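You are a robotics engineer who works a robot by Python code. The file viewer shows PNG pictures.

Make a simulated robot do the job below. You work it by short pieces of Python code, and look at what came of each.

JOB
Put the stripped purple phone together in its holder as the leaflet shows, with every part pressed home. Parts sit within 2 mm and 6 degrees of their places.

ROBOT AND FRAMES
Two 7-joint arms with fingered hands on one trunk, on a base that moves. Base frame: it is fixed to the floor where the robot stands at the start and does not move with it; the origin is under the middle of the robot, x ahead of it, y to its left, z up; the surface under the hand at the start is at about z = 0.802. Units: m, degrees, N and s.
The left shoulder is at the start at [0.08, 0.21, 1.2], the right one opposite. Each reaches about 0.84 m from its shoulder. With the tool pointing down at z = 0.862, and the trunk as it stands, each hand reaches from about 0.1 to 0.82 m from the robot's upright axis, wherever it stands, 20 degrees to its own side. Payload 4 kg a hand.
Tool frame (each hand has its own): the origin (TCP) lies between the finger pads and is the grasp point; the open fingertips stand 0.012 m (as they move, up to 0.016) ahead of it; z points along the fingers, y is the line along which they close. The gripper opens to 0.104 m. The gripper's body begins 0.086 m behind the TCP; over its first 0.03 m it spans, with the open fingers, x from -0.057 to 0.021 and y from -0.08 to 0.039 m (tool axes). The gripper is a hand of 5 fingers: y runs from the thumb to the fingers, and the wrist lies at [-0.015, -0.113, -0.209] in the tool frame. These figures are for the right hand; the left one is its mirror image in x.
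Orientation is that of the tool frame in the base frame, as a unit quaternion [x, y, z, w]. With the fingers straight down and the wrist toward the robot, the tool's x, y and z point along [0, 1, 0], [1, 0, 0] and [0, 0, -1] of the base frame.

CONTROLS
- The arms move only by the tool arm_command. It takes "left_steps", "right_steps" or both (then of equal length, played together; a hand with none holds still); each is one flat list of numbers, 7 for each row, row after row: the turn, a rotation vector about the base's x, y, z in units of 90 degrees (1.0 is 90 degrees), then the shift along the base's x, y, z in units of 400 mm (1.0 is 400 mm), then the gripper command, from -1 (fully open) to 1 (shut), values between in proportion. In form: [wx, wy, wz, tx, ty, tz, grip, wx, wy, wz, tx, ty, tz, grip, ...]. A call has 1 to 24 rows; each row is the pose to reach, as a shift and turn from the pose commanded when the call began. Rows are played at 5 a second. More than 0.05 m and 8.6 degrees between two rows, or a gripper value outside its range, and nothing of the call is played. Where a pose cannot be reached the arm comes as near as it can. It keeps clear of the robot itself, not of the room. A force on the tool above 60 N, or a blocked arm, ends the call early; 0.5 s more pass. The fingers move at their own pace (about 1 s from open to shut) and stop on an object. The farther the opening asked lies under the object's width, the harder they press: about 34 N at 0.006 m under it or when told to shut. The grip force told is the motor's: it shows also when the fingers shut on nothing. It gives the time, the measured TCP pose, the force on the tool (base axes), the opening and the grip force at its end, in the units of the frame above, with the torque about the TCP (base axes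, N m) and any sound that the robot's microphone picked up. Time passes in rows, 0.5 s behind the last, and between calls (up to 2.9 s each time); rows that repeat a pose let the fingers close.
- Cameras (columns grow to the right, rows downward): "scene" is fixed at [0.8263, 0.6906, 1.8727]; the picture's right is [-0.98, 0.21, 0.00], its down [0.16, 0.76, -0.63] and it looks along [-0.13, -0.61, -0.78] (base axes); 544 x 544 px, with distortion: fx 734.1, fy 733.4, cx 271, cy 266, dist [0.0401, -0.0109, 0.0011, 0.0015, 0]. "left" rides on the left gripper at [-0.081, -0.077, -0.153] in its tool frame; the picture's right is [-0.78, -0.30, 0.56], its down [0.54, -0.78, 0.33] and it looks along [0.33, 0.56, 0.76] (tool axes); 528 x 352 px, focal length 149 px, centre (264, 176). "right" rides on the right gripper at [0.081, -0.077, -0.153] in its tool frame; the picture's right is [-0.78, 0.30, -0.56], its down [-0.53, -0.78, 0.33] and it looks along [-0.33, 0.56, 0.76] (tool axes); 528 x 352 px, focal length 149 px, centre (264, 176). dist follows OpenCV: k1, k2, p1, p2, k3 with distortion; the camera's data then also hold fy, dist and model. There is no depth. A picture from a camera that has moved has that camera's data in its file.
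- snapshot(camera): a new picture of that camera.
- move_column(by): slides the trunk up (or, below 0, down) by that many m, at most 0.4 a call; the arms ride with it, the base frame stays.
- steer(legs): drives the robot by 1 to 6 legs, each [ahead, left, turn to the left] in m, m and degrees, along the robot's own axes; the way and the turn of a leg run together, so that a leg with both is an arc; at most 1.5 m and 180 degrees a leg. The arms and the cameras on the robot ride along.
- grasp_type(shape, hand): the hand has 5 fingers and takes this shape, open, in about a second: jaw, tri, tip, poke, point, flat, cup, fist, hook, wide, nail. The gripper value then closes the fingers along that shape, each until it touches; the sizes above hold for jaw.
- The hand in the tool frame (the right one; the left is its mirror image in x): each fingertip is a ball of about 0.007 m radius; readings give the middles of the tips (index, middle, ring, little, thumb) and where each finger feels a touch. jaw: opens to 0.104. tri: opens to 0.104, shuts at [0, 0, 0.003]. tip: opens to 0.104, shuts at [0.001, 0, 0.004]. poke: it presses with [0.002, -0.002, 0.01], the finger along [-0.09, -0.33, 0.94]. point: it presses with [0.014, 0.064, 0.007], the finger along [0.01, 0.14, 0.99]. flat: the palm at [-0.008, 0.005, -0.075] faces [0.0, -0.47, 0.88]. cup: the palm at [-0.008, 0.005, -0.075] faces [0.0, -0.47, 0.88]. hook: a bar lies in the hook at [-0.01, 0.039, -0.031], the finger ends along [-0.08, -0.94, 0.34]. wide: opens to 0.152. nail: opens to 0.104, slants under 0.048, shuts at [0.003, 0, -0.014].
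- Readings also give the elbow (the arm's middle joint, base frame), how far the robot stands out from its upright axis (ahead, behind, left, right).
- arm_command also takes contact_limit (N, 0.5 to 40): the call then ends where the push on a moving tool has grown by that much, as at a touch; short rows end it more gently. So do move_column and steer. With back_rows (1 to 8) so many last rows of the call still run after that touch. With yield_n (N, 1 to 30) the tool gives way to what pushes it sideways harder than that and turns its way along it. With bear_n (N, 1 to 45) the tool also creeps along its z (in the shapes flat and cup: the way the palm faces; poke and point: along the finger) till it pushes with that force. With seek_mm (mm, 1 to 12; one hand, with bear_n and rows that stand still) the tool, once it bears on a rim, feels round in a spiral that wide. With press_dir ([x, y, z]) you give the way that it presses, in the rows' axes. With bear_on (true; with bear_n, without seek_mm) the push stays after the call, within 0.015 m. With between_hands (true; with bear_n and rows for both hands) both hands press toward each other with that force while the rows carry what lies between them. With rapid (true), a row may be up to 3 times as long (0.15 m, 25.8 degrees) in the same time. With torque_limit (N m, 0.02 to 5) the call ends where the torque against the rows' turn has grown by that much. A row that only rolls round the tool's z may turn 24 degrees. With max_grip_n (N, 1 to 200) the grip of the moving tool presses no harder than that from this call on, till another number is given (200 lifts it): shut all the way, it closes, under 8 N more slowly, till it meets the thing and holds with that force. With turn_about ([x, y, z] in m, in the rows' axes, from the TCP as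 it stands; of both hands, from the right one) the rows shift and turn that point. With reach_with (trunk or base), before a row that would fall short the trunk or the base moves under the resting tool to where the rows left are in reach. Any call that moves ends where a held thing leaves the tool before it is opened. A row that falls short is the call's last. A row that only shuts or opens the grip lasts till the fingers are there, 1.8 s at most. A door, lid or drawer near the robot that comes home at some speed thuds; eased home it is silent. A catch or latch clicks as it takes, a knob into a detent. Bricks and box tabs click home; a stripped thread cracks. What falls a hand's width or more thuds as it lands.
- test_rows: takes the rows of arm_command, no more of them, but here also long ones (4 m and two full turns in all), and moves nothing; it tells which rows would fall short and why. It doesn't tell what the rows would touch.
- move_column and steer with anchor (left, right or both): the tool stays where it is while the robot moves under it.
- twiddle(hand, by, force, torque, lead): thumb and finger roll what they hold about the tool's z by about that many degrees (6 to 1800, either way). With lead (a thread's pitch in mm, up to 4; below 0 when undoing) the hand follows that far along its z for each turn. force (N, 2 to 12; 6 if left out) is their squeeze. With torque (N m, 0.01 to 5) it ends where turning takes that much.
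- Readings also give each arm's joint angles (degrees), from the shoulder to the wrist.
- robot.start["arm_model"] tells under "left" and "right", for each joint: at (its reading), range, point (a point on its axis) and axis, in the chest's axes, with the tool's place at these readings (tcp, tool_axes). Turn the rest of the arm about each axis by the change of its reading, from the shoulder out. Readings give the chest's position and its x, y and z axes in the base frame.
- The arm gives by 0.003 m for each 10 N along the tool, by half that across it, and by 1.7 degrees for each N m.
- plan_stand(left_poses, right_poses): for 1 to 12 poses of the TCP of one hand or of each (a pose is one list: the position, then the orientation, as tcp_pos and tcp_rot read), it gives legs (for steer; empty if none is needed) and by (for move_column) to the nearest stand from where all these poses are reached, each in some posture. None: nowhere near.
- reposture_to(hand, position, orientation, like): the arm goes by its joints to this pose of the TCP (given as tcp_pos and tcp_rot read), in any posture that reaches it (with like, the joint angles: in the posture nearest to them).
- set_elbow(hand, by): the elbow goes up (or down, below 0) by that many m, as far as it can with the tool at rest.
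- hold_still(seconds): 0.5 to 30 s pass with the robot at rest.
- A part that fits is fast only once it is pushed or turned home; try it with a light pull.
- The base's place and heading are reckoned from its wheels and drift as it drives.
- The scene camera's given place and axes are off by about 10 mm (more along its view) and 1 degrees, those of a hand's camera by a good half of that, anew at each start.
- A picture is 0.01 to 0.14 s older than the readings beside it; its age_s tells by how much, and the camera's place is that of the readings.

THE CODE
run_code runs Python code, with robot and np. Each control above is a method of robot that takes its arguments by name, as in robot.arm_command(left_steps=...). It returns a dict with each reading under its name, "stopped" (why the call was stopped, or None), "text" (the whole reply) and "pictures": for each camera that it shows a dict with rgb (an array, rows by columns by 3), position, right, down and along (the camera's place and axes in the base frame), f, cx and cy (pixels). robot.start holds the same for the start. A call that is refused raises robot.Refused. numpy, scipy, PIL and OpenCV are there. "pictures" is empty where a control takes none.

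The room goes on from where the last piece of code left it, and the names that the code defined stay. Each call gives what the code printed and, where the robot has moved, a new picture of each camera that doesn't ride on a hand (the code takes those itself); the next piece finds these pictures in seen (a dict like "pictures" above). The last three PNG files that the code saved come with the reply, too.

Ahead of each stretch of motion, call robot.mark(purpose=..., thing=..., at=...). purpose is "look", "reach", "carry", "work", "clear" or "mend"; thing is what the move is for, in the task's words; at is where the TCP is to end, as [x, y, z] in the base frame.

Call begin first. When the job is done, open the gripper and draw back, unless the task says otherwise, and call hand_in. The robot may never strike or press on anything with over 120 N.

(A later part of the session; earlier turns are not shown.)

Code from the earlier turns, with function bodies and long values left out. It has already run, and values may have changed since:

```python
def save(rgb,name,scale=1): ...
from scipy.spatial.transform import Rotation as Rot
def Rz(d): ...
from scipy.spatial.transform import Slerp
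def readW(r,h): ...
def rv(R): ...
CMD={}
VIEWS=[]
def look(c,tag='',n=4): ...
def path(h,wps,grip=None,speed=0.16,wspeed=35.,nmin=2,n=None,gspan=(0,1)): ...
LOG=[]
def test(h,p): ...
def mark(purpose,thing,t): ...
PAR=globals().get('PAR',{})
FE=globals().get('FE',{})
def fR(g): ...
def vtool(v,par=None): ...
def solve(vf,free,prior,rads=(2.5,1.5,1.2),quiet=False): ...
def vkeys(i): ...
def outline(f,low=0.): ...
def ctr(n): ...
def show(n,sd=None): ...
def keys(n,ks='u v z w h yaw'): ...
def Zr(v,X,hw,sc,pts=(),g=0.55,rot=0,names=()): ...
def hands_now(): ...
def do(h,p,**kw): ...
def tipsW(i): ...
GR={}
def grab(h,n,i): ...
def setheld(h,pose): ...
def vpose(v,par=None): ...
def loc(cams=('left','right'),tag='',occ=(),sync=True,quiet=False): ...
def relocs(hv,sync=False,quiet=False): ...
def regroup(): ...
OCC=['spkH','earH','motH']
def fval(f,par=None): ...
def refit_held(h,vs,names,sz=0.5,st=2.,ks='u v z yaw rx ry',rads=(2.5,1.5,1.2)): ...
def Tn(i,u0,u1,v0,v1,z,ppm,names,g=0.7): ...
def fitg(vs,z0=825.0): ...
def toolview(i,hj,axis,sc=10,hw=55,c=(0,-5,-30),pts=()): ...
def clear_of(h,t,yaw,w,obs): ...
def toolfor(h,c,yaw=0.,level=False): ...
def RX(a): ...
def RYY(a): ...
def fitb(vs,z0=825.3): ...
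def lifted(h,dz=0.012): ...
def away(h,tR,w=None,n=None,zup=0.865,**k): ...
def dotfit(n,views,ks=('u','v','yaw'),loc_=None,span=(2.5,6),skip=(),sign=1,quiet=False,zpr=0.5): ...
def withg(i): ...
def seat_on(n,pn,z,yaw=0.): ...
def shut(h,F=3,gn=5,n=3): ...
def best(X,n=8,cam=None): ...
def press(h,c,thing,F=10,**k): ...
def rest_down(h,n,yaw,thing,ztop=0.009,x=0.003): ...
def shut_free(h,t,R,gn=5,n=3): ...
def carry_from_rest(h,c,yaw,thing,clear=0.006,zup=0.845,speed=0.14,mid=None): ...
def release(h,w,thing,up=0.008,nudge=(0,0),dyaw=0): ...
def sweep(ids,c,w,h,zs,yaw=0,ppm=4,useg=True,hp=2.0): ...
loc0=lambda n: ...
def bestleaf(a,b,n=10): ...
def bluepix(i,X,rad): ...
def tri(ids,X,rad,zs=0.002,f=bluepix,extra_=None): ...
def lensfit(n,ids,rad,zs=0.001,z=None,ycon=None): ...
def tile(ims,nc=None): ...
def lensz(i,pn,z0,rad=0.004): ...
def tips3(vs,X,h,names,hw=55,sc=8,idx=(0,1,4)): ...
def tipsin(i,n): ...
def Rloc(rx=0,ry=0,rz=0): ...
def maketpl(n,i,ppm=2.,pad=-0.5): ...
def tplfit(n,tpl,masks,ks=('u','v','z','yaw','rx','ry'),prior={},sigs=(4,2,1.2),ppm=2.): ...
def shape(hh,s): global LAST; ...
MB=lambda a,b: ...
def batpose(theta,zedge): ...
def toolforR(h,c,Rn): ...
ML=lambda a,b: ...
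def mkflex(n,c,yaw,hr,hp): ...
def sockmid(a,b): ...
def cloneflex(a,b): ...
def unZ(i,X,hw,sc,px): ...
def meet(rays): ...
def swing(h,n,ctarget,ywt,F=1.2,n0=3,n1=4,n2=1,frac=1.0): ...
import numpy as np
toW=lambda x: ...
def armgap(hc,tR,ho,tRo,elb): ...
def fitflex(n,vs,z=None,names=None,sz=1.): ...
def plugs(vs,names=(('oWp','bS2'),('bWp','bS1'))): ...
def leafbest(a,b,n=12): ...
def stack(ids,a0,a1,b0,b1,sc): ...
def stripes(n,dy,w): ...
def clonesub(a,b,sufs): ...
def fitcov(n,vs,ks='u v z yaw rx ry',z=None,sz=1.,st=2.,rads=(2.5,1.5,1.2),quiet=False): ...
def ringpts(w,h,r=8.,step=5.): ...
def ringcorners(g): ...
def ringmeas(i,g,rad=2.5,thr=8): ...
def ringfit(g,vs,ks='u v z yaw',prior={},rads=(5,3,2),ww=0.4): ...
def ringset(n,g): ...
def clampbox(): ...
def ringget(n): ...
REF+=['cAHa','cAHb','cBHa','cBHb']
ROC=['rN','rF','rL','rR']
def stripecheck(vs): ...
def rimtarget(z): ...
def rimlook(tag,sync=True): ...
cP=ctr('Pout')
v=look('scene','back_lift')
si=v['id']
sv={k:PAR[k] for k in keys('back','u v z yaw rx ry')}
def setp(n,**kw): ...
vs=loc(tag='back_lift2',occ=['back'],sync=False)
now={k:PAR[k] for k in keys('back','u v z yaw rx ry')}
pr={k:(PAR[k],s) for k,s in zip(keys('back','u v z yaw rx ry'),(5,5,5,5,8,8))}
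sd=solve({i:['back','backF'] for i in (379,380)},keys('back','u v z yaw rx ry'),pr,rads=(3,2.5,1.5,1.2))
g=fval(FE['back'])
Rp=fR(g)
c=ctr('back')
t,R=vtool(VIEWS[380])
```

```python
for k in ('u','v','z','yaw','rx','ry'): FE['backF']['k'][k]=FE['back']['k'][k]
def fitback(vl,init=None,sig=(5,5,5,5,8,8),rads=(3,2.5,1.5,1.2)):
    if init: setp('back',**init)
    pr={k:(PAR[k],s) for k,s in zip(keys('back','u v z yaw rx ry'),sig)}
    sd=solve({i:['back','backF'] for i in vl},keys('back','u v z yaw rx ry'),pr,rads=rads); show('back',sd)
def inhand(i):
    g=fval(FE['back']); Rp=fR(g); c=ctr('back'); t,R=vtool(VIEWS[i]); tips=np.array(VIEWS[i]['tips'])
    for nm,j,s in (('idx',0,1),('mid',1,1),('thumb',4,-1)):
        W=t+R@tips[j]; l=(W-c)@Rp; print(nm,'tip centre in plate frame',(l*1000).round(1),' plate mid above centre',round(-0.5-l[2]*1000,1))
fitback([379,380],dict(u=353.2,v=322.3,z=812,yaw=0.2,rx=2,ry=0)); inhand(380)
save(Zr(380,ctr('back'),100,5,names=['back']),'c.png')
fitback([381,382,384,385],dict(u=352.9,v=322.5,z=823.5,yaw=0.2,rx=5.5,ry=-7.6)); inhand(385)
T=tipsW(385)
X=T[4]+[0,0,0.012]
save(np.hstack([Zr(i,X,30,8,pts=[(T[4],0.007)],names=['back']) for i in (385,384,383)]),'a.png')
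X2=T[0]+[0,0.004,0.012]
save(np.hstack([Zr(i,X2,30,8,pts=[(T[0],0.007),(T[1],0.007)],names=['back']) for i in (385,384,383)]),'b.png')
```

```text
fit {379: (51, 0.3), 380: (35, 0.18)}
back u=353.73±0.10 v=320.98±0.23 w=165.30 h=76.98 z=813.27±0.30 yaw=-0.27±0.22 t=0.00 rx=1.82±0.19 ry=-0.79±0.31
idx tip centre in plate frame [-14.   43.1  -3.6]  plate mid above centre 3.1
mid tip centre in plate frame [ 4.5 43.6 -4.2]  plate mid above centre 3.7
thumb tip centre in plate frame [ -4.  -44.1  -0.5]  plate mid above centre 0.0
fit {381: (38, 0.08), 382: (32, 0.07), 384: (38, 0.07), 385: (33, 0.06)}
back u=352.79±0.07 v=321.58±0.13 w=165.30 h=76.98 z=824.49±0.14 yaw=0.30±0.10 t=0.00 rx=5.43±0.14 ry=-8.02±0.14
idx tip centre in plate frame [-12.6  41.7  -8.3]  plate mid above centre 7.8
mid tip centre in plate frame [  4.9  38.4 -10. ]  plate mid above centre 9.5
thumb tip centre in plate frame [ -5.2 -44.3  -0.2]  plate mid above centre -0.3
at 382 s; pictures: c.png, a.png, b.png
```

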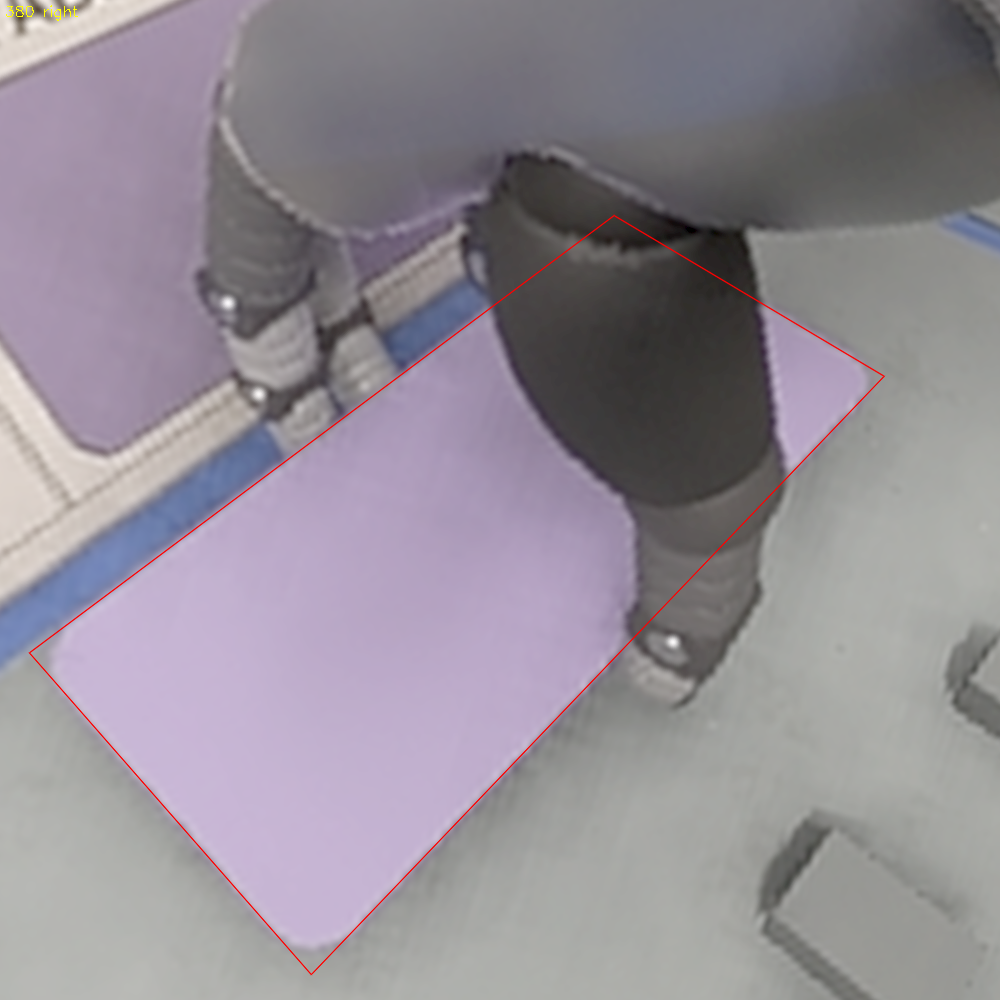

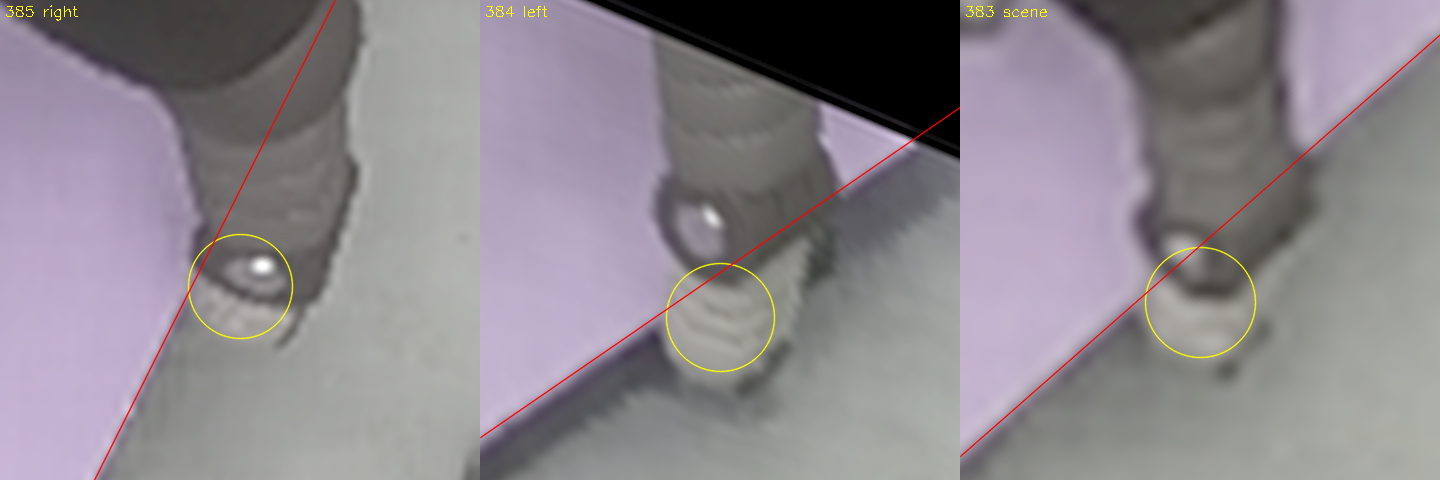

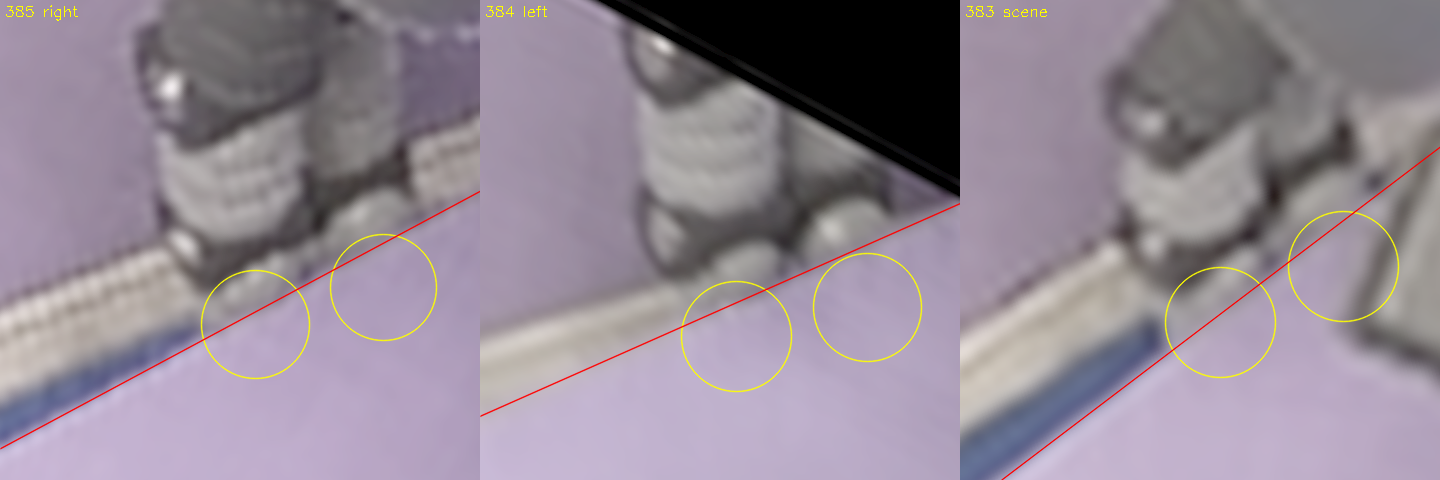

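```python
now={k:PAR[k] for k in keys('back','u v z yaw rx ry')}
svp={k:PAR[k] for i in (375,376,377,378) for k in vkeys(i)}
setp('back',u=353.27,v=322.09,z=810.94,yaw=0.18,rx=0,ry=0)
for pair in ((375,376),(377,378)):
    for i in pair: VIEWS[i]['used']=list(REF)
    relocs(list(pair),False,False)
    fitback(list(pair),dict(u=353.27,v=322.09,z=810.94,yaw=0.18,rx=0,ry=0))
inhand(378)
PAR.update(now)
```

```text
view 375 left: tool [ 90.98 158.68 857.95] [-0.53  0.13 -0.14] minus cmd [0.24 0.16 0.28] d [-0.06 -0.63 -0.12  0.06  0.03 -0.01] n 71 res 0.11
view 376 right: tool [349.69 322.1  828.57] [ 1.05 -0.13 -0.2 ] minus cmd [0.54 1.23 6.21] d [ 0.08 -0.08  1.07  0.02  0.02 -0.1 ] n 68 res 0.06
phone shift [-0.2 -0.2  0. ]
fit {375: (28, 0.16), 376: (61, 0.06)}
back u=353.67±0.11 v=322.02±0.21 w=165.30 h=76.98 z=810.53±0.31 yaw=0.16±0.21 t=0.00 rx=-0.27±0.16 ry=0.20±0.30
view 377 left: tool [ 90.75 158.55 857.43] [-0.53  0.14 -0.08] minus cmd [ 0.    0.03 -0.24] d [-0.15  0.8   0.93  0.09  0.02  0.  ] n 72 res 0.12
view 378 right: tool [348.02 322.21 814.2 ] [1.23 0.24 0.41] minus cmd [-1.13  1.34 -8.17] d [ 0.17  0.07  0.3  -0.01  0.01 -0.02] n 59 res 0.05
phone shift [-0.2 -0.2  0. ]
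fit {377: (33, 0.18), 378: (56, 0.16)}
back u=353.23±0.10 v=322.06±0.21 w=165.30 h=76.98 z=810.92±0.29 yaw=0.27±0.21 t=0.00 rx=0.14±0.16 ry=-0.07±0.29
idx tip centre in plate frame [-14.7  48.6   0.8]  plate mid above centre -1.3
mid tip centre in plate frame [ 3.8 48.8 -0.1]  plate mid above centre -0.4
thumb tip centre in plate frame [ -5.2 -48.   -0.3]  plate mid above centre -0.2
at 382 s; pictures: none, as the robot has not moved
```

```python
def zray(i,X,hw,sc,q):
    p=VIEWS[i]['pose']; d=X-p['position']; d=d/np.linalg.norm(d); ex=np.cross(d,[0,0,1.]); ex/=np.linalg.norm(ex); ey=np.cross(d,ex)
    Q=X+ex*(q[0]/sc-hw)/1000+ey*(q[1]/sc-hw)/1000; e=Q-p['position']; return p['position'],e/np.linalg.norm(e)
def tri3(rays,w=None):
    A=np.zeros((3,3)); b=np.zeros(3)
    for k,(o,e) in enumerate(rays):
        M=(np.eye(3)-np.outer(e,e))*(w[k] if w else 1); A+=M; b+=M@o
    P_=np.linalg.solve(A,b); return P_,[round(1000*np.linalg.norm(np.cross(P_-o,e)),2) for o,e in rays]
t,R=vtool(VIEWS[385])
for nm,XX,qs in (('thumb IP',X,[(255,273),(218,228),(227,252)]),('idx DIP',X2,[(185,243),(185,237),(193,243)]),('idx PIP',X2,[(165,90),(178,52),(188,122)])):
    P_,e=tri3([zray(i,XX,30,8,q) for i,q in zip((385,384,383),qs)],[1,1,0.2]); print(nm,((P_-t)@R*1000).round(1),e)
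print(np.array(VIEWS[385]['tips'])*1000)
for L in LOG[-16:-8]: print(round(L['time'],1),L['left_gripper_width'],L['left_gripper_force'],[ (np.array(L['left_fingertips'][j])*1000).round(1).tolist() for j in (0,1,4)],L['left_wrist_force'])
print(LOG[-1]['text'])
```

```text
thumb IP [  9.2 -48.7 -17.9] [np.float64(0.27), np.float64(0.35), np.float64(0.43)]
idx DIP [15.  48.9 -9.3] [np.float64(0.13), np.float64(0.1), np.float64(0.96)]
idx PIP [ 17.4  47.1 -36.2] [np.float64(0.5), np.float64(0.41), np.float64(0.49)]
[[  8.2  43.    4.2]
 [ -9.4  39.8   3.7]
 [-25.   -5.5 -63.3]
 [-36.7  -5.8 -68.7]
 [  1.  -43.4   2.7]]
359.6 0.0766 8.2 [[-9.3, 45.5, 5.5], [9.6, 44.8, 4.0], [-0.8, -42.8, 3.5]] [0.5, 0.5, 0.0]
362.9 0.0747 8.1 [[-8.1, 43.7, 3.9], [8.5, 43.7, 3.5], [-0.8, -42.8, 3.5]] [-0.3, -0.2, 0.5]
364.0 0.0747 7.8 [[-8.1, 43.7, 3.9], [8.5, 43.7, 3.5], [-0.8, -42.8, 3.5]] [0.5, 0.8, -0.3]
364.8 0.0747 8.1 [[-7.5, 44.7, 3.9], [8.5, 43.7, 3.5], [-0.8, -42.8, 3.5]] [0.5, 0.6, 0.2]
366.3 0.0755 8.2 [[-8.6, 44.6, 5.0], [9.2, 44.5, 3.4], [-0.8, -42.8, 3.5]] [0.3, -0.1, 2.4]
368.6 0.0869 0.1 [[-8.4, 49.3, 5.0], [8.6, 51.5, 4.1], [0.5, -49.9, 3.3]] [-0.8, -0.8, 0.4]
369.5 0.0656 1.0 [[-8.0, 38.5, 3.1], [9.1, 39.3, 3.8], [0.3, -40.2, 3.0]] [-0.6, -0.7, -0.1]
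370.6 0.0623 0.0 [[-7.9, 38.5, 3.6], [8.6, 37.9, 4.2], [0.0, -39.0, 3.3]] [-0.4, -0.1, 2.9]
time: 382.4
left_tcp_pos: [0.8755, 0.0663, 0.8574]
left_tcp_rot: [0.937, 0.349, -0.001, -0.006]
left_wrist_force: [0.4, 0.4, 0.5]
left_moment: [-0.02, 0.01, -0.01]
left_gripper_width: 0.0626
left_gripper_force: 0.1
left_shape: tri
left_fingertips: [[-0.0079, 0.0385, 0.0036], [0.0089, 0.0381, 0.0052], [0.0242, -0.0072, -0.056], [0.0368, -0.0081, -0.061], [0.0, -0.039, 0.0033]]
left_joint angles: [-6.1, 19.5, 0.4, 98.7, -3.7, -81.7, 5.1]
left_elbow: [0.6687, 0.3696, 0.9083]
right_tcp_pos: [0.7876, -0.227, 0.8217]
right_tcp_rot: [0.937, 0.351, 0.001, 0.003]
right_wrist_force: [-0.1, 0.1, -0.1]
right_moment: [-0.01, -0.02, -0.02]
right_gripper_width: 0.0692
right_gripper_force: 1.8
right_shape: tri
right_fingertips: [[0.0082, 0.043, 0.0042], [-0.0094, 0.0398, 0.0037], [-0.025, -0.0055, -0.0633], [-0.0367, -0.0058, -0.0687], [0.001, -0.0434, 0.0027]]
right_touch: [[0.0085, 0.0395, -0.0043], -, -, -, [0.0012, -0.0365, 0.0015]]
right_joint angles: [6.9, 53.4, -46.2, 48.4, 17.2, -57.8, 30.7]
right_elbow: [0.4189, -0.0422, 1.0113]
right joints allow a turn about the tool's z of: [60.0, -60.0]
trunk travel left (down, up): [-0.575, 0.265]
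robot x, y, heading: [0.4027, 0.3617, -49.1]
stands out: [0.762, 0.27, 0.281, 0.327]
chest position: [0.4096, 0.3575, 1.2005]
chest axes: [[0.6535, -0.7569, -0.003], [0.7569, 0.6535, 0.0], [0.002, -0.0022, 1.0]]
at 382 s; pictures: none, as the robot has not moved
```

```python
def inhand2(i):
    g=fval(FE['back']); Rp=fR(g); c=ctr('back'); t,R=vtool(VIEWS[i])
    print('  edges in tool frame',[((c+Rp@np.array(q)-t)@R*1000).round(2).tolist() for q in ([-0.0126,0.0385,-0.0005],[0.005,0.0385,-0.0005],[-0.005,-0.0385,-0.0005])])
fitback([384,385]); inhand(385); inhand2(385)
r=robot.hold_still(seconds=0.8); LAST=r; LOG.append({k:v for k,v in r.items() if k!='pictures'})
print(r['time'],r['right_gripper_width'],r['right_gripper_force'],r['right_fingertips'],r.get('right_touch'),r.get('right_mean force'),r['right_wrist_force'])
vs=loc(tag='back_hold',occ=['back'],sync=False)
fitback(vs); inhand(vs[1]); inhand2(vs[1])
save(Zr(vs[0],ctr('back'),100,5,names=['back']),'b.png')
```

```text
fit {384: (38, 0.07), 385: (33, 0.06)}
back u=352.80±0.10 v=321.57±0.18 w=165.30 h=76.98 z=824.54±0.20 yaw=0.32±0.15 t=0.00 rx=5.40±0.19 ry=-7.95±0.19
idx tip centre in plate frame [-12.6  41.7  -8.4]  plate mid above centre 7.9
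mid tip centre in plate frame [  4.9  38.4 -10. ]  plate mid above centre 9.5
thumb tip centre in plate frame [ -5.2 -44.3  -0.3]  plate mid above centre -0.2
  edges in tool frame [[9.21, 39.11, -3.29], [-8.22, 39.1, -5.71], [0.82, -37.6, 2.36]]
383.2 0.0694 0.4 [[0.0083, 0.0437, 0.0034], [-0.0094, 0.0398, 0.0037], [-0.0252, -0.0063, -0.0577], [-0.0363, -0.0072, -0.0645], [-0.0004, -0.0437, 0.0021]] [[0.0096, 0.039, -0.0037], None, None, None, [-0.0001, -0.0385, 0.0019]] [0.1, -0.08, -0.17] [0.8, 0.7, 0.3]
view 386 left: tool [ 90.77 158.55 857.65] [-0.51  0.13 -0.08] minus cmd [ 0.02  0.03 -0.02] d [-0.09  0.82  0.94  0.11  0.02  0.  ] n 70 res 0.09
view 387 right: tool [348.92 321.07 822.45] [ 0.46 -0.05  0.07] minus cmd [-0.24  0.19  0.09] d [ 0.17 -0.65  0.85 -0.01  0.   -0.08] n 52 res 0.06
phone shift [-0.2 -0.2  0. ]
fit {386: (38, 0.08), 387: (30, 0.1)}
back u=352.85±0.10 v=321.31±0.19 w=165.30 h=76.98 z=824.37±0.21 yaw=0.20±0.15 t=0.00 rx=5.17±0.19 ry=-7.25±0.19
idx tip centre in plate frame [-12.9  43.   -7.3]  plate mid above centre 6.8
mid tip centre in plate frame [ 4.6 38.9 -9.5]  plate mid above centre 9.0
thumb tip centre in plate frame [ -3.9 -44.1   0.1]  plate mid above centre -0.6
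  edges in tool frame [[8.81, 38.7, -3.0], [-8.65, 38.65, -5.2], [0.67, -38.06, 2.35]]
at 383 s; pictures: scene, b.png
```

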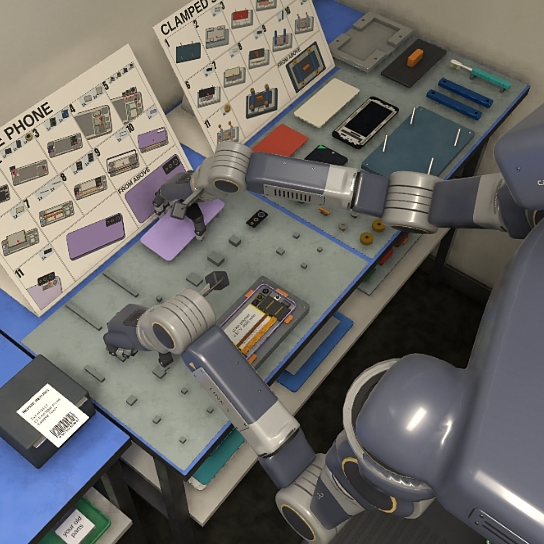

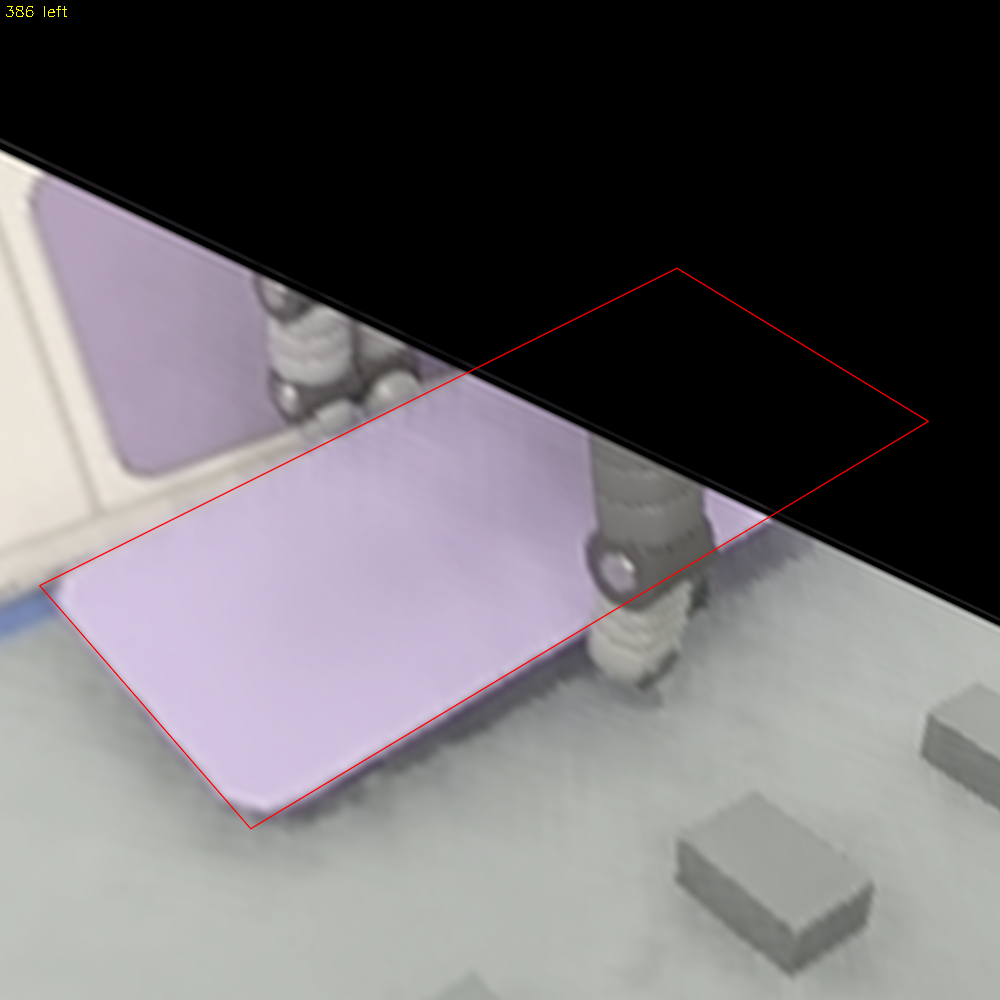

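```python
print(GR['left'][0],GR['left'][1]*1000)
n=GR['left'][0]; show(n)
for k in FE:
    if k.startswith('r') or k.startswith('fr'): show(k)
print([ (v['id'],v['cam'],v.get('tag')) for v in VIEWS[350:]])
T=tipsW(387)
X2=(T[0]+T[1])/2+[0,0.003,0.008]
save(np.hstack([Zr(i,X2,22,12,pts=[(T[0],0.007),(T[1],0.007)]) for i in (387,386)]),'a.png')
T=tipsW(376); X2=(T[0]+T[1])/2+[0,0.003,0.008]
save(np.hstack([Zr(i,X2,22,12,pts=[(T[0],0.007),(T[1],0.007)]) for i in (376,375)]),'b.png')
T=tipsW(386); X2=(T[0]+T[1])/2+[0,0.003,0.008]
save(np.hstack([Zr(i,X2,22,12,pts=[(T[0],0.007),(T[1],0.007)]) for i in (386,387)]),'c.png')
```

```text
rimH [0.18925727 1.41324833 0.69030784]
rimH u=250.70 v=73.48 w=165.17 h=77.51 z=829.40 yaw=0.16 t=6.34
rim u=138.10 v=321.74 w=165.17 h=77.51 z=815.63 yaw=0.24 t=6.34
rimI u=138.10 v=321.74 w=161.72 h=74.07 z=815.63 yaw=0.24 t=0.00
rimH u=250.70 v=73.48 w=165.17 h=77.51 z=829.40 yaw=0.16 t=6.34
rimHI u=250.70 v=73.48 w=161.72 h=74.07 z=829.40 yaw=0.16 t=0.00
rN u=250.81 v=35.58 w=165.00 h=2.20 z=829.40 yaw=0.16 t=6.30
rF u=250.59 v=111.38 w=165.00 h=2.20 z=829.40 yaw=0.16 t=6.30
rL u=169.00 v=73.25 w=2.20 h=77.00 z=829.40 yaw=0.16 t=6.30
rR u=332.40 v=73.72 w=2.20 h=77.00 z=829.40 yaw=0.16 t=6.30
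[(350, 'right', 'rim_over'), (351, 'left', 'rim_down'), (352, 'right', 'rim_down'), (353, 'left', 'rim_shut'), (354, 'right', 'rim_shut'), (355, 'left', 'rim_over_phone'), (356, 'right', 'rim_over_phone'), (357, 'left', 'rim_over_phone2'), (358, 'right', 'rim_over_phone2'), (359, 'left', 'rim_low'), (360, 'right', 'rim_low'), (361, 'left', 'rim_low2'), (362, 'right', 'rim_low2'), (363, 'left', 'rim_touch'), (364, 'right', 'rim_touch'), (365, 'left', 'rim_released'), (366, 'right', 'rim_released'), (367, 'left', 'rim_touch2'), (368, 'right', 'rim_touch2'), (369, 'left', 'rim_nudge'), (370, 'right', 'rim_nudge'), (371, 'left', 'rim_press'), (372, 'right', 'rim_press'), (373, 'left', 'rim_done'), (374, 'right', 'rim_done'), (375, 'left', 'back_hover'), (376, 'right', 'back_hover'), (377, 'left', 'back_down'), (378, 'right', 'back_down'), (379, 'left', 'back_shut'), (380, 'right', 'back_shut'), (381, 'left', 'back_lift'), (382, 'right', 'back_lift'), (383, 'scene', 'back_lift'), (384, 'left', 'back_lift2'), (385, 'right', 'back_lift2'), (386, 'left', 'back_hold'), (387, 'right', 'back_hold')]
at 383 s; pictures: a.png, b.png, c.png
```

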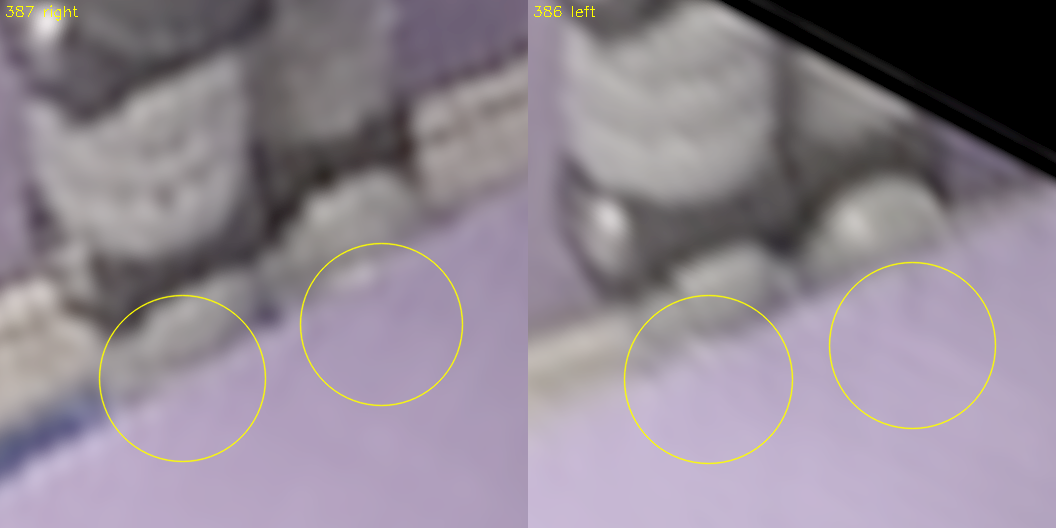

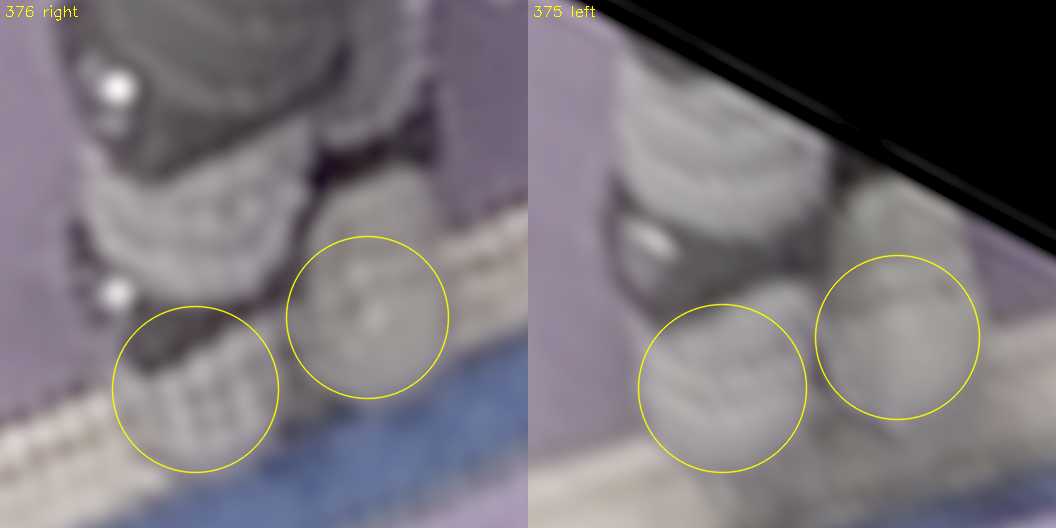

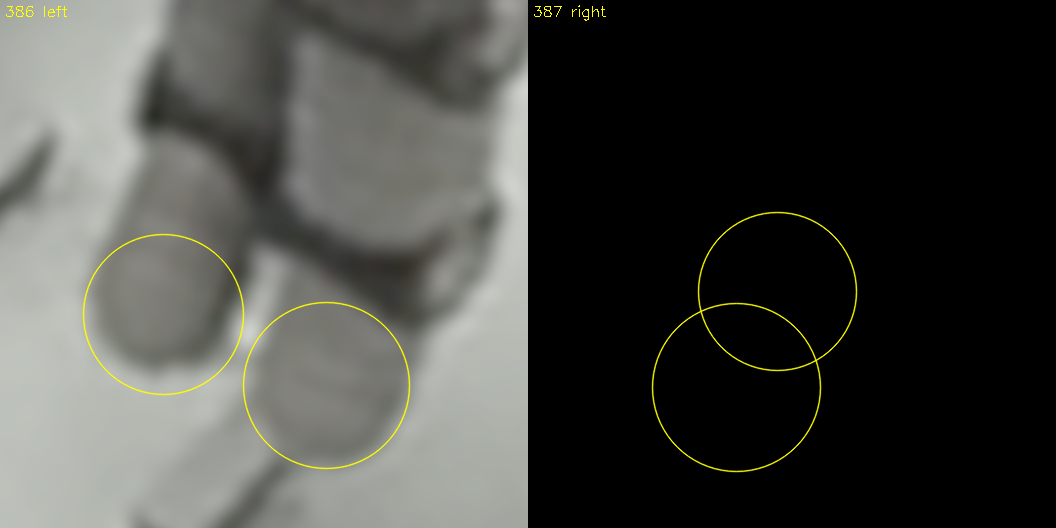

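```python
def holdchk(s,tag):
    global LAST
    r=robot.hold_still(seconds=s); LAST=r; LOG.append({k:v for k,v in r.items() if k!='pictures'})
    print(r['time'],r['right_gripper_width'],r['right_gripper_force'],[r['right_fingertips'][j] for j in (0,1,4)],r.get('right_touch'),r.get('right_mean force'))
    vs=loc(tag=tag,occ=['back'],sync=False,quiet=True); v2=loc(tag=tag,occ=['back'],sync=False,quiet=True)
    fitback(vs+v2); inhand2(vs[1]); return vs
vs=holdchk(1.5,'back_hold2')
```

```text
384.7 0.0694 0.9 [[0.0083, 0.0437, 0.0034], [-0.0094, 0.0398, 0.0037], [-0.0004, -0.0437, 0.0021]] [[0.0089, 0.0385, -0.0028], None, None, None, [0.0004, -0.0378, 0.0022]] [0.31, -0.05, -0.18]
fit {388: (38, 0.1), 389: (29, 0.14), 390: (38, 0.09), 391: (31, 0.1)}
back u=352.80±0.07 v=321.35±0.14 w=165.30 h=76.98 z=824.27±0.15 yaw=0.26±0.11 t=0.00 rx=5.19±0.14 ry=-7.12±0.13
  edges in tool frame [[8.88, 38.76, -3.02], [-8.59, 38.73, -5.19], [0.66, -37.99, 2.44]]
at 385 s; pictures: scene
```

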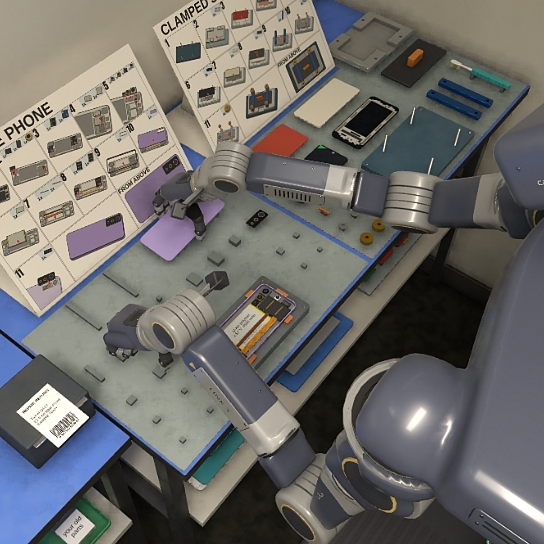

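```python
grab('right','back',391)
def toolfull(h,c,Rp):
    n,cc,Rr=GR[h]; R=Rp@Rr.T; return np.asarray(c)-R@cc,R
def platepose(tau,dz=0.,dv=-0.0004):
    Rp=Rz(0.16)@Rot.from_euler('x',tau,degrees=True).as_matrix()
    E=np.array([cP[0],cP[1],0.8294+dz])+Rz(0.16)@np.array([0,-0.0385+dv,0])
    return E+Rp@np.array([0,0.0385,0.001]),Rp
tT,RT=toolfull('right',*platepose(12.))
print(tT*1000,rv(RT))
tips=np.array(VIEWS[391]['tips']); print(((tT+tips@RT.T)*1000).round(1))
t0,R0=vtool(VIEWS[391]); print(t0*1000,CMD['right'][0]*1000)
CMD['right']=(t0,R0)
sl=Slerp([0,1],Rot.from_matrix([R0,RT])); S=lambda s: sl(s).as_matrix()
wps=[(t0+[0,-0.004,0.010],S(.15)),(t0+[-0.002,-0.030,0.022],S(.45)),(np.array([0.332,0.200,0.851]),S(.85)),(np.array([0.285,0.100,0.852]),S(1)),(np.r_[tT[:2]+[0.006,0.003],0.849],RT),(tT+[0,0,0.0075],RT)]
p=path('right',wps,speed=0.085,wspeed=10)
print(len(p)); test('right',p)
elbL=toW(LAST['left_elbow']); elbR=toW(LAST['right_elbow'])
camL=CMD['left'][0]+CMD['left'][1]@np.array([-0.081,-0.077,-0.153])
for q in p[::2]+[p[-1]]:
    camR=q[0]+q[1]@np.array([0.081,-0.077,-0.153]); n_,cc,Rr=GR['right']; c=q[0]+q[1]@cc; Rp=q[1]@Rr
    cor=np.array([c+Rp@np.array([a*0.0826,b*0.0385,-0.001]) for a in (-1,1) for b in (-1,1)])
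    print((q[0]*1000).round(0),rv(q[1]).round(1),'cams',round(1000*np.linalg.norm(camR-camL)),'R cam-L arm',armgap('right',q[:2],'left',CMD['left'],elbL)[2],'lowest corner',(cor[:,2].min()*1000).round(1),'near v',(cor[:,1].min()*1000).round(0),'thumb low',round((q[0]+q[1]@tips[4])[2]*1000-8,1))
```

```text
in hand [-3.89  0.33 -1.87] yaw 0.19
[246.60931698  71.86203808 836.97364832] [7.1795839  7.07670316 0.68915631]
[[237.8 115.5 840.1]
 [255.3 112.  837.2]
 [278.   58.6 889.2]
 [291.1  57.  893.2]
 [246.9  28.8 829.4]]
[348.9032784  321.02583421 822.39578011] [349.1546165  320.87390183 822.36366494]
18
every row is in reach
right fingertips at the last pose, as now bent (base frame): [[0.736, 0.001, 0.848], [0.721, -0.007, 0.844], [0.668, 0.018, 0.896], [0.658, 0.012, 0.901], [0.673, 0.062, 0.836]]
[349. 318. 831.] [1.2 0.8 0.1] cams 185 R cam-L arm 0.279 lowest corner 818.7 near v 280.0 thumb low 819.8
[347. 296. 843.] [3.2 2.9 0.3] cams 164 R cam-L arm 0.26 lowest corner 832.8 near v 258.0 thumb low 830.9
[344. 263. 848.] [4.6 4.4 0.5] cams 138 R cam-L arm 0.239 lowest corner 838.1 near v 226.0 thumb low 834.1
[338. 226. 850.] [5.7 5.5 0.6] cams 112 R cam-L arm 0.218 lowest corner 841.5 near v 188.0 thumb low 835.8
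[329. 188. 851.] [6.3 6.2 0.6] cams 94 R cam-L arm 0.2 lowest corner 843.0 near v 150.0 thumb low 836.2
[314. 149. 852.] [6.8 6.7 0.7] cams 86 R cam-L arm 0.183 lowest corner 843.9 near v 112.0 thumb low 836.4
[296. 116. 852.] [7.1 7.  0.7] cams 90 R cam-L arm 0.165 lowest corner 844.3 near v 78.0 thumb low 836.4
[276.  91. 852.] [7.2 7.1 0.7] cams 99 R cam-L arm 0.145 lowest corner 844.2 near v 54.0 thumb low 836.2
[254.  76. 849.] [7.2 7.1 0.7] cams 107 R cam-L arm 0.124 lowest corner 841.7 near v 38.0 thumb low 833.7
[247.  72. 844.] [7.2 7.1 0.7] cams 110 R cam-L arm 0.117 lowest corner 836.9 near v 34.0 thumb low 828.9
at 385 s; pictures: scene
```

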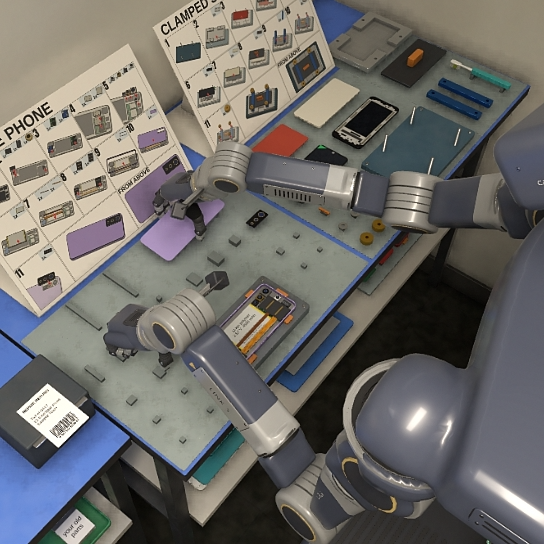

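```python
mark('carry','back plate',tT)
r=do('right',p)
setheld('right',readW(r,'right'))
vs=loc(tag='back_over',occ=['back']+ROC)
setheld('right',vtool(VIEWS[vs[1]])); show('back')
fitback(vs); inhand2(vs[1]); inhand(vs[1])
save(Zr(vs[0],ctr('back'),100,5,names=['back','rimH']),'a.png'); save(Zr(vs[1],ctr('back'),100,5,names=['back','rimH']),'b.png')
```

```text
[388.7] right read [245.2  69.7 845.6] [7.2 6.6 0.5] cmd [246.6  71.9 844.5] [7.2 7.1 0.7] F [-0.6 -0.9  0.1] w 0.069 gf 0.7 stopped None {'right_touch': [[0.009, 0.0388, -0.0034], None, None, None, [0.0002, -0.0378, 0.0026]]}
view 392 left: tool [ 90.72 158.46 857.81] [-0.52  0.11 -0.04] minus cmd [-0.03 -0.06  0.14] d [0.02 0.77 1.06 0.09 0.   0.04] n 65 res 0.09
view 393 right: tool [246.04  70.92 845.28] [7.33 6.58 0.54] minus cmd [-0.57 -0.94  0.8 ] d [ 0.09  0.43  0.24  0.11 -0.05 -0.04] n 120 res 0.03
phone shift [-0.2 -0.2  0. ]
back u=250.12 v=71.08 w=165.30 h=76.98 z=846.72 yaw=-0.03 t=0.00 rx=12.14 ry=-0.49
fit {392: (22, 0.13), 393: (46, 0.09)}
back u=250.18±0.07 v=70.81±0.12 w=165.30 h=76.98 z=846.82±0.16 yaw=0.16±0.11 t=0.00 rx=11.49±0.25 ry=0.61±0.19
  edges in tool frame [[8.85, 38.51, -2.97], [-8.65, 38.51, -4.8], [0.69, -38.29, 1.78]]
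idx tip centre in plate frame [-13.4  43.   -7.2]  plate mid above centre 6.7
mid tip centre in plate frame [ 4.9 39.2 -9.1]  plate mid above centre 8.6
thumb tip centre in plate frame [ -4.3 -45.9  -1.4]  plate mid above centre 0.9
at 389 s; pictures: scene, a.png, b.png
```

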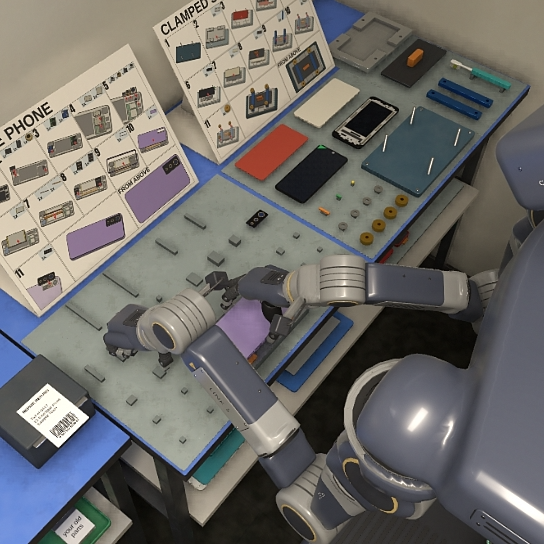

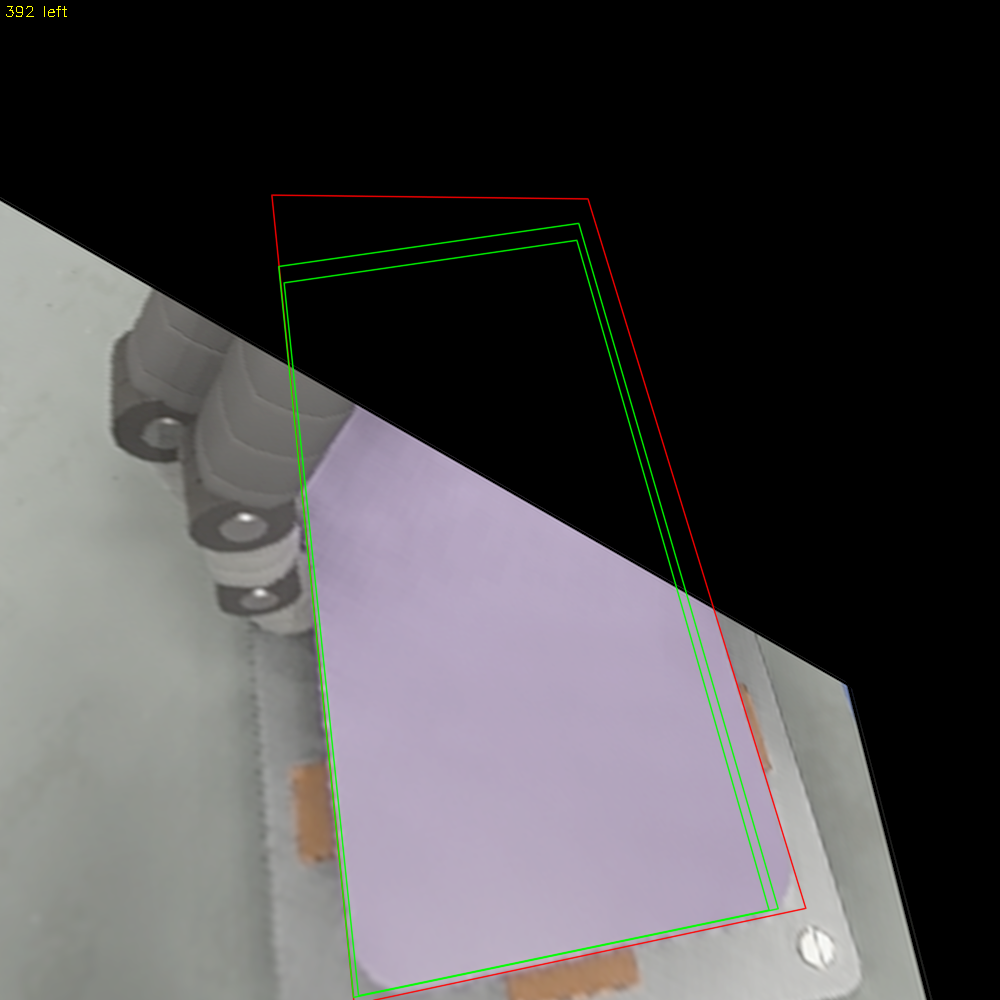

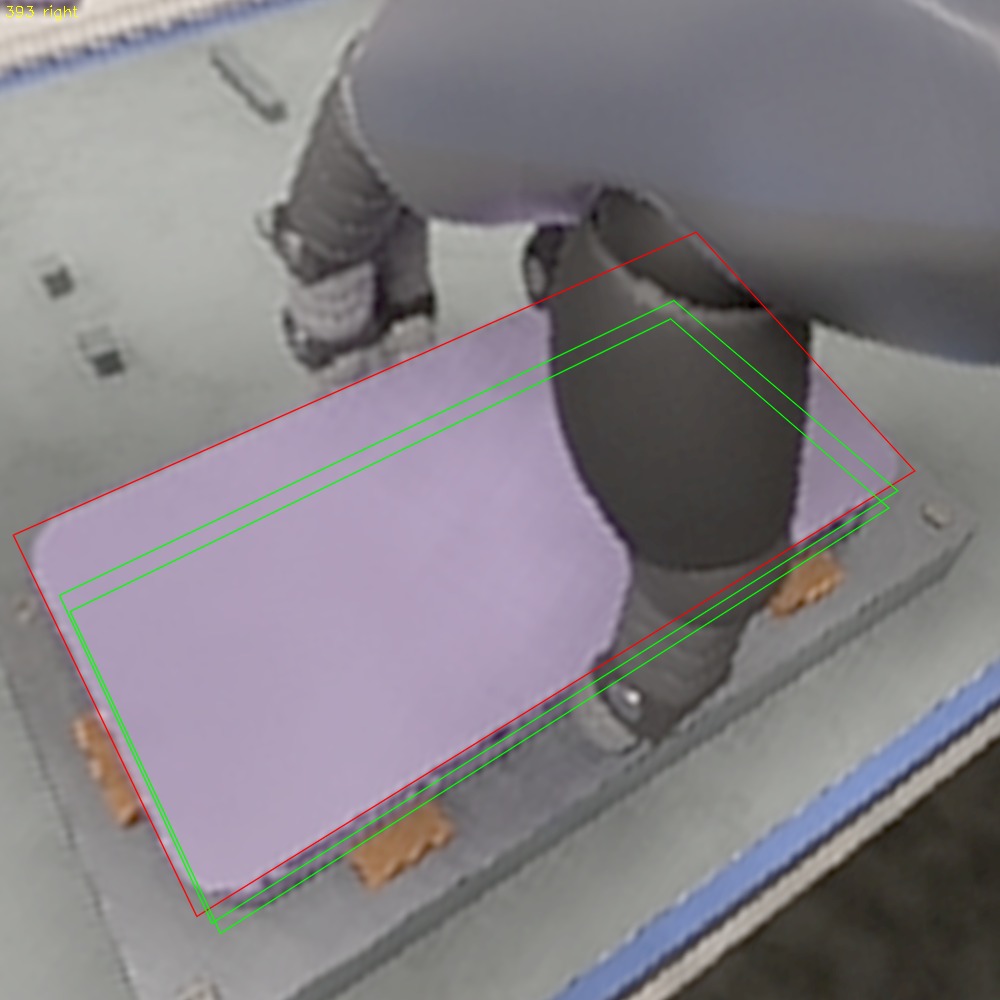

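```python
grab('right','back',393)
tT,RT=toolfull('right',*platepose(11.6,dz=0.0004,dv=-0.0003))
print(tT*1000,rv(RT))
tips=np.array(VIEWS[393]['tips']); print(((tT+tips@RT.T)*1000).round(1))
mark('carry','back plate',tT)
p=path('right',[(tT,RT)],n=5); p+=[p[-1]]
r=do('right',p)
setheld('right',readW(r,'right'))
vs=loc(tag='back_low',occ=['back']+ROC)
setheld('right',vtool(VIEWS[vs[1]])); show('back')
fitback(vs); inhand2(vs[1]); inhand(vs[1])
def nearedge():
    g=fval(FE['back']); Rp=fR(g); c=ctr('back')
    print('bottom corners',[((c+Rp@np.array([a*0.0826,b*0.0385,-0.001]))*1000).round(2).tolist() for b in (-1,1) for a in (-1,1)])
nearedge()
save(Zr(vs[1],ctr('back'),100,5,names=['back','rimH']),'b.png')
```

```text
in hand [-3.93  0.08 -2.01] yaw -0.39
[246.58402081  72.31667398 836.93779058] [7.43211621 5.96700161 0.52902082]
[[237.2 115.7 840.1]
 [255.4 112.4 837.5]
 [276.9  58.7 889.7]
 [289.9  57.  893.9]
 [246.6  27.5 828. ]]
[390.0] right read [247.   73.4 837.6] [7.3 6.2 0.5] cmd [246.6  72.3 836.9] [7.4 6.  0.5] F [-0.7 -0.7  1.6] w 0.0685 gf 0.3 stopped None {'right_touch': [[0.0091, 0.0393, -0.0022], None, None, None, [-0.0037, -0.046, 0.0079]]}
view 394 left: tool [ 90.65 158.23 857.91] [-0.52  0.11 -0.03] minus cmd [-0.07 -0.24  0.1 ] d [-0.    0.74  1.06  0.1  -0.    0.06] n 70 res 0.08
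view 395 right: tool [247.33  72.69 837.91] [7.56 6.18 0.54] minus cmd [0.75 0.37 0.97] d [ 0.4  -0.26  0.78  0.2  -0.03 -0.03] n 120 res 0.06
phone shift [-0.2 -0.2  0. ]
back u=251.46 v=72.57 w=165.30 h=76.98 z=839.48 yaw=0.18 t=0.00 rx=11.73 ry=0.21
fit {394: (18, 0.14), 395: (49, 0.08)}
back u=251.40±0.08 v=72.36±0.11 w=165.30 h=76.98 z=839.44±0.16 yaw=0.04±0.12 t=0.00 rx=11.59±0.26 ry=1.09±0.19
  edges in tool frame [[8.79, 38.34, -3.07], [-8.74, 38.3, -4.63], [0.91, -38.49, 1.64]]
idx tip centre in plate frame [-13.4  43.2  -7.3]  plate mid above centre 6.8
mid tip centre in plate frame [ 4.9 39.4 -8.9]  plate mid above centre 8.4
thumb tip centre in plate frame [ -4.  -45.7  -1.5]  plate mid above centre 1.0
bottom corners [[168.75, 34.63, 832.29], [333.92, 35.07, 829.17], [168.84, 110.06, 847.76], [334.01, 110.5, 844.64]]
at 390 s; pictures: scene, b.png
```

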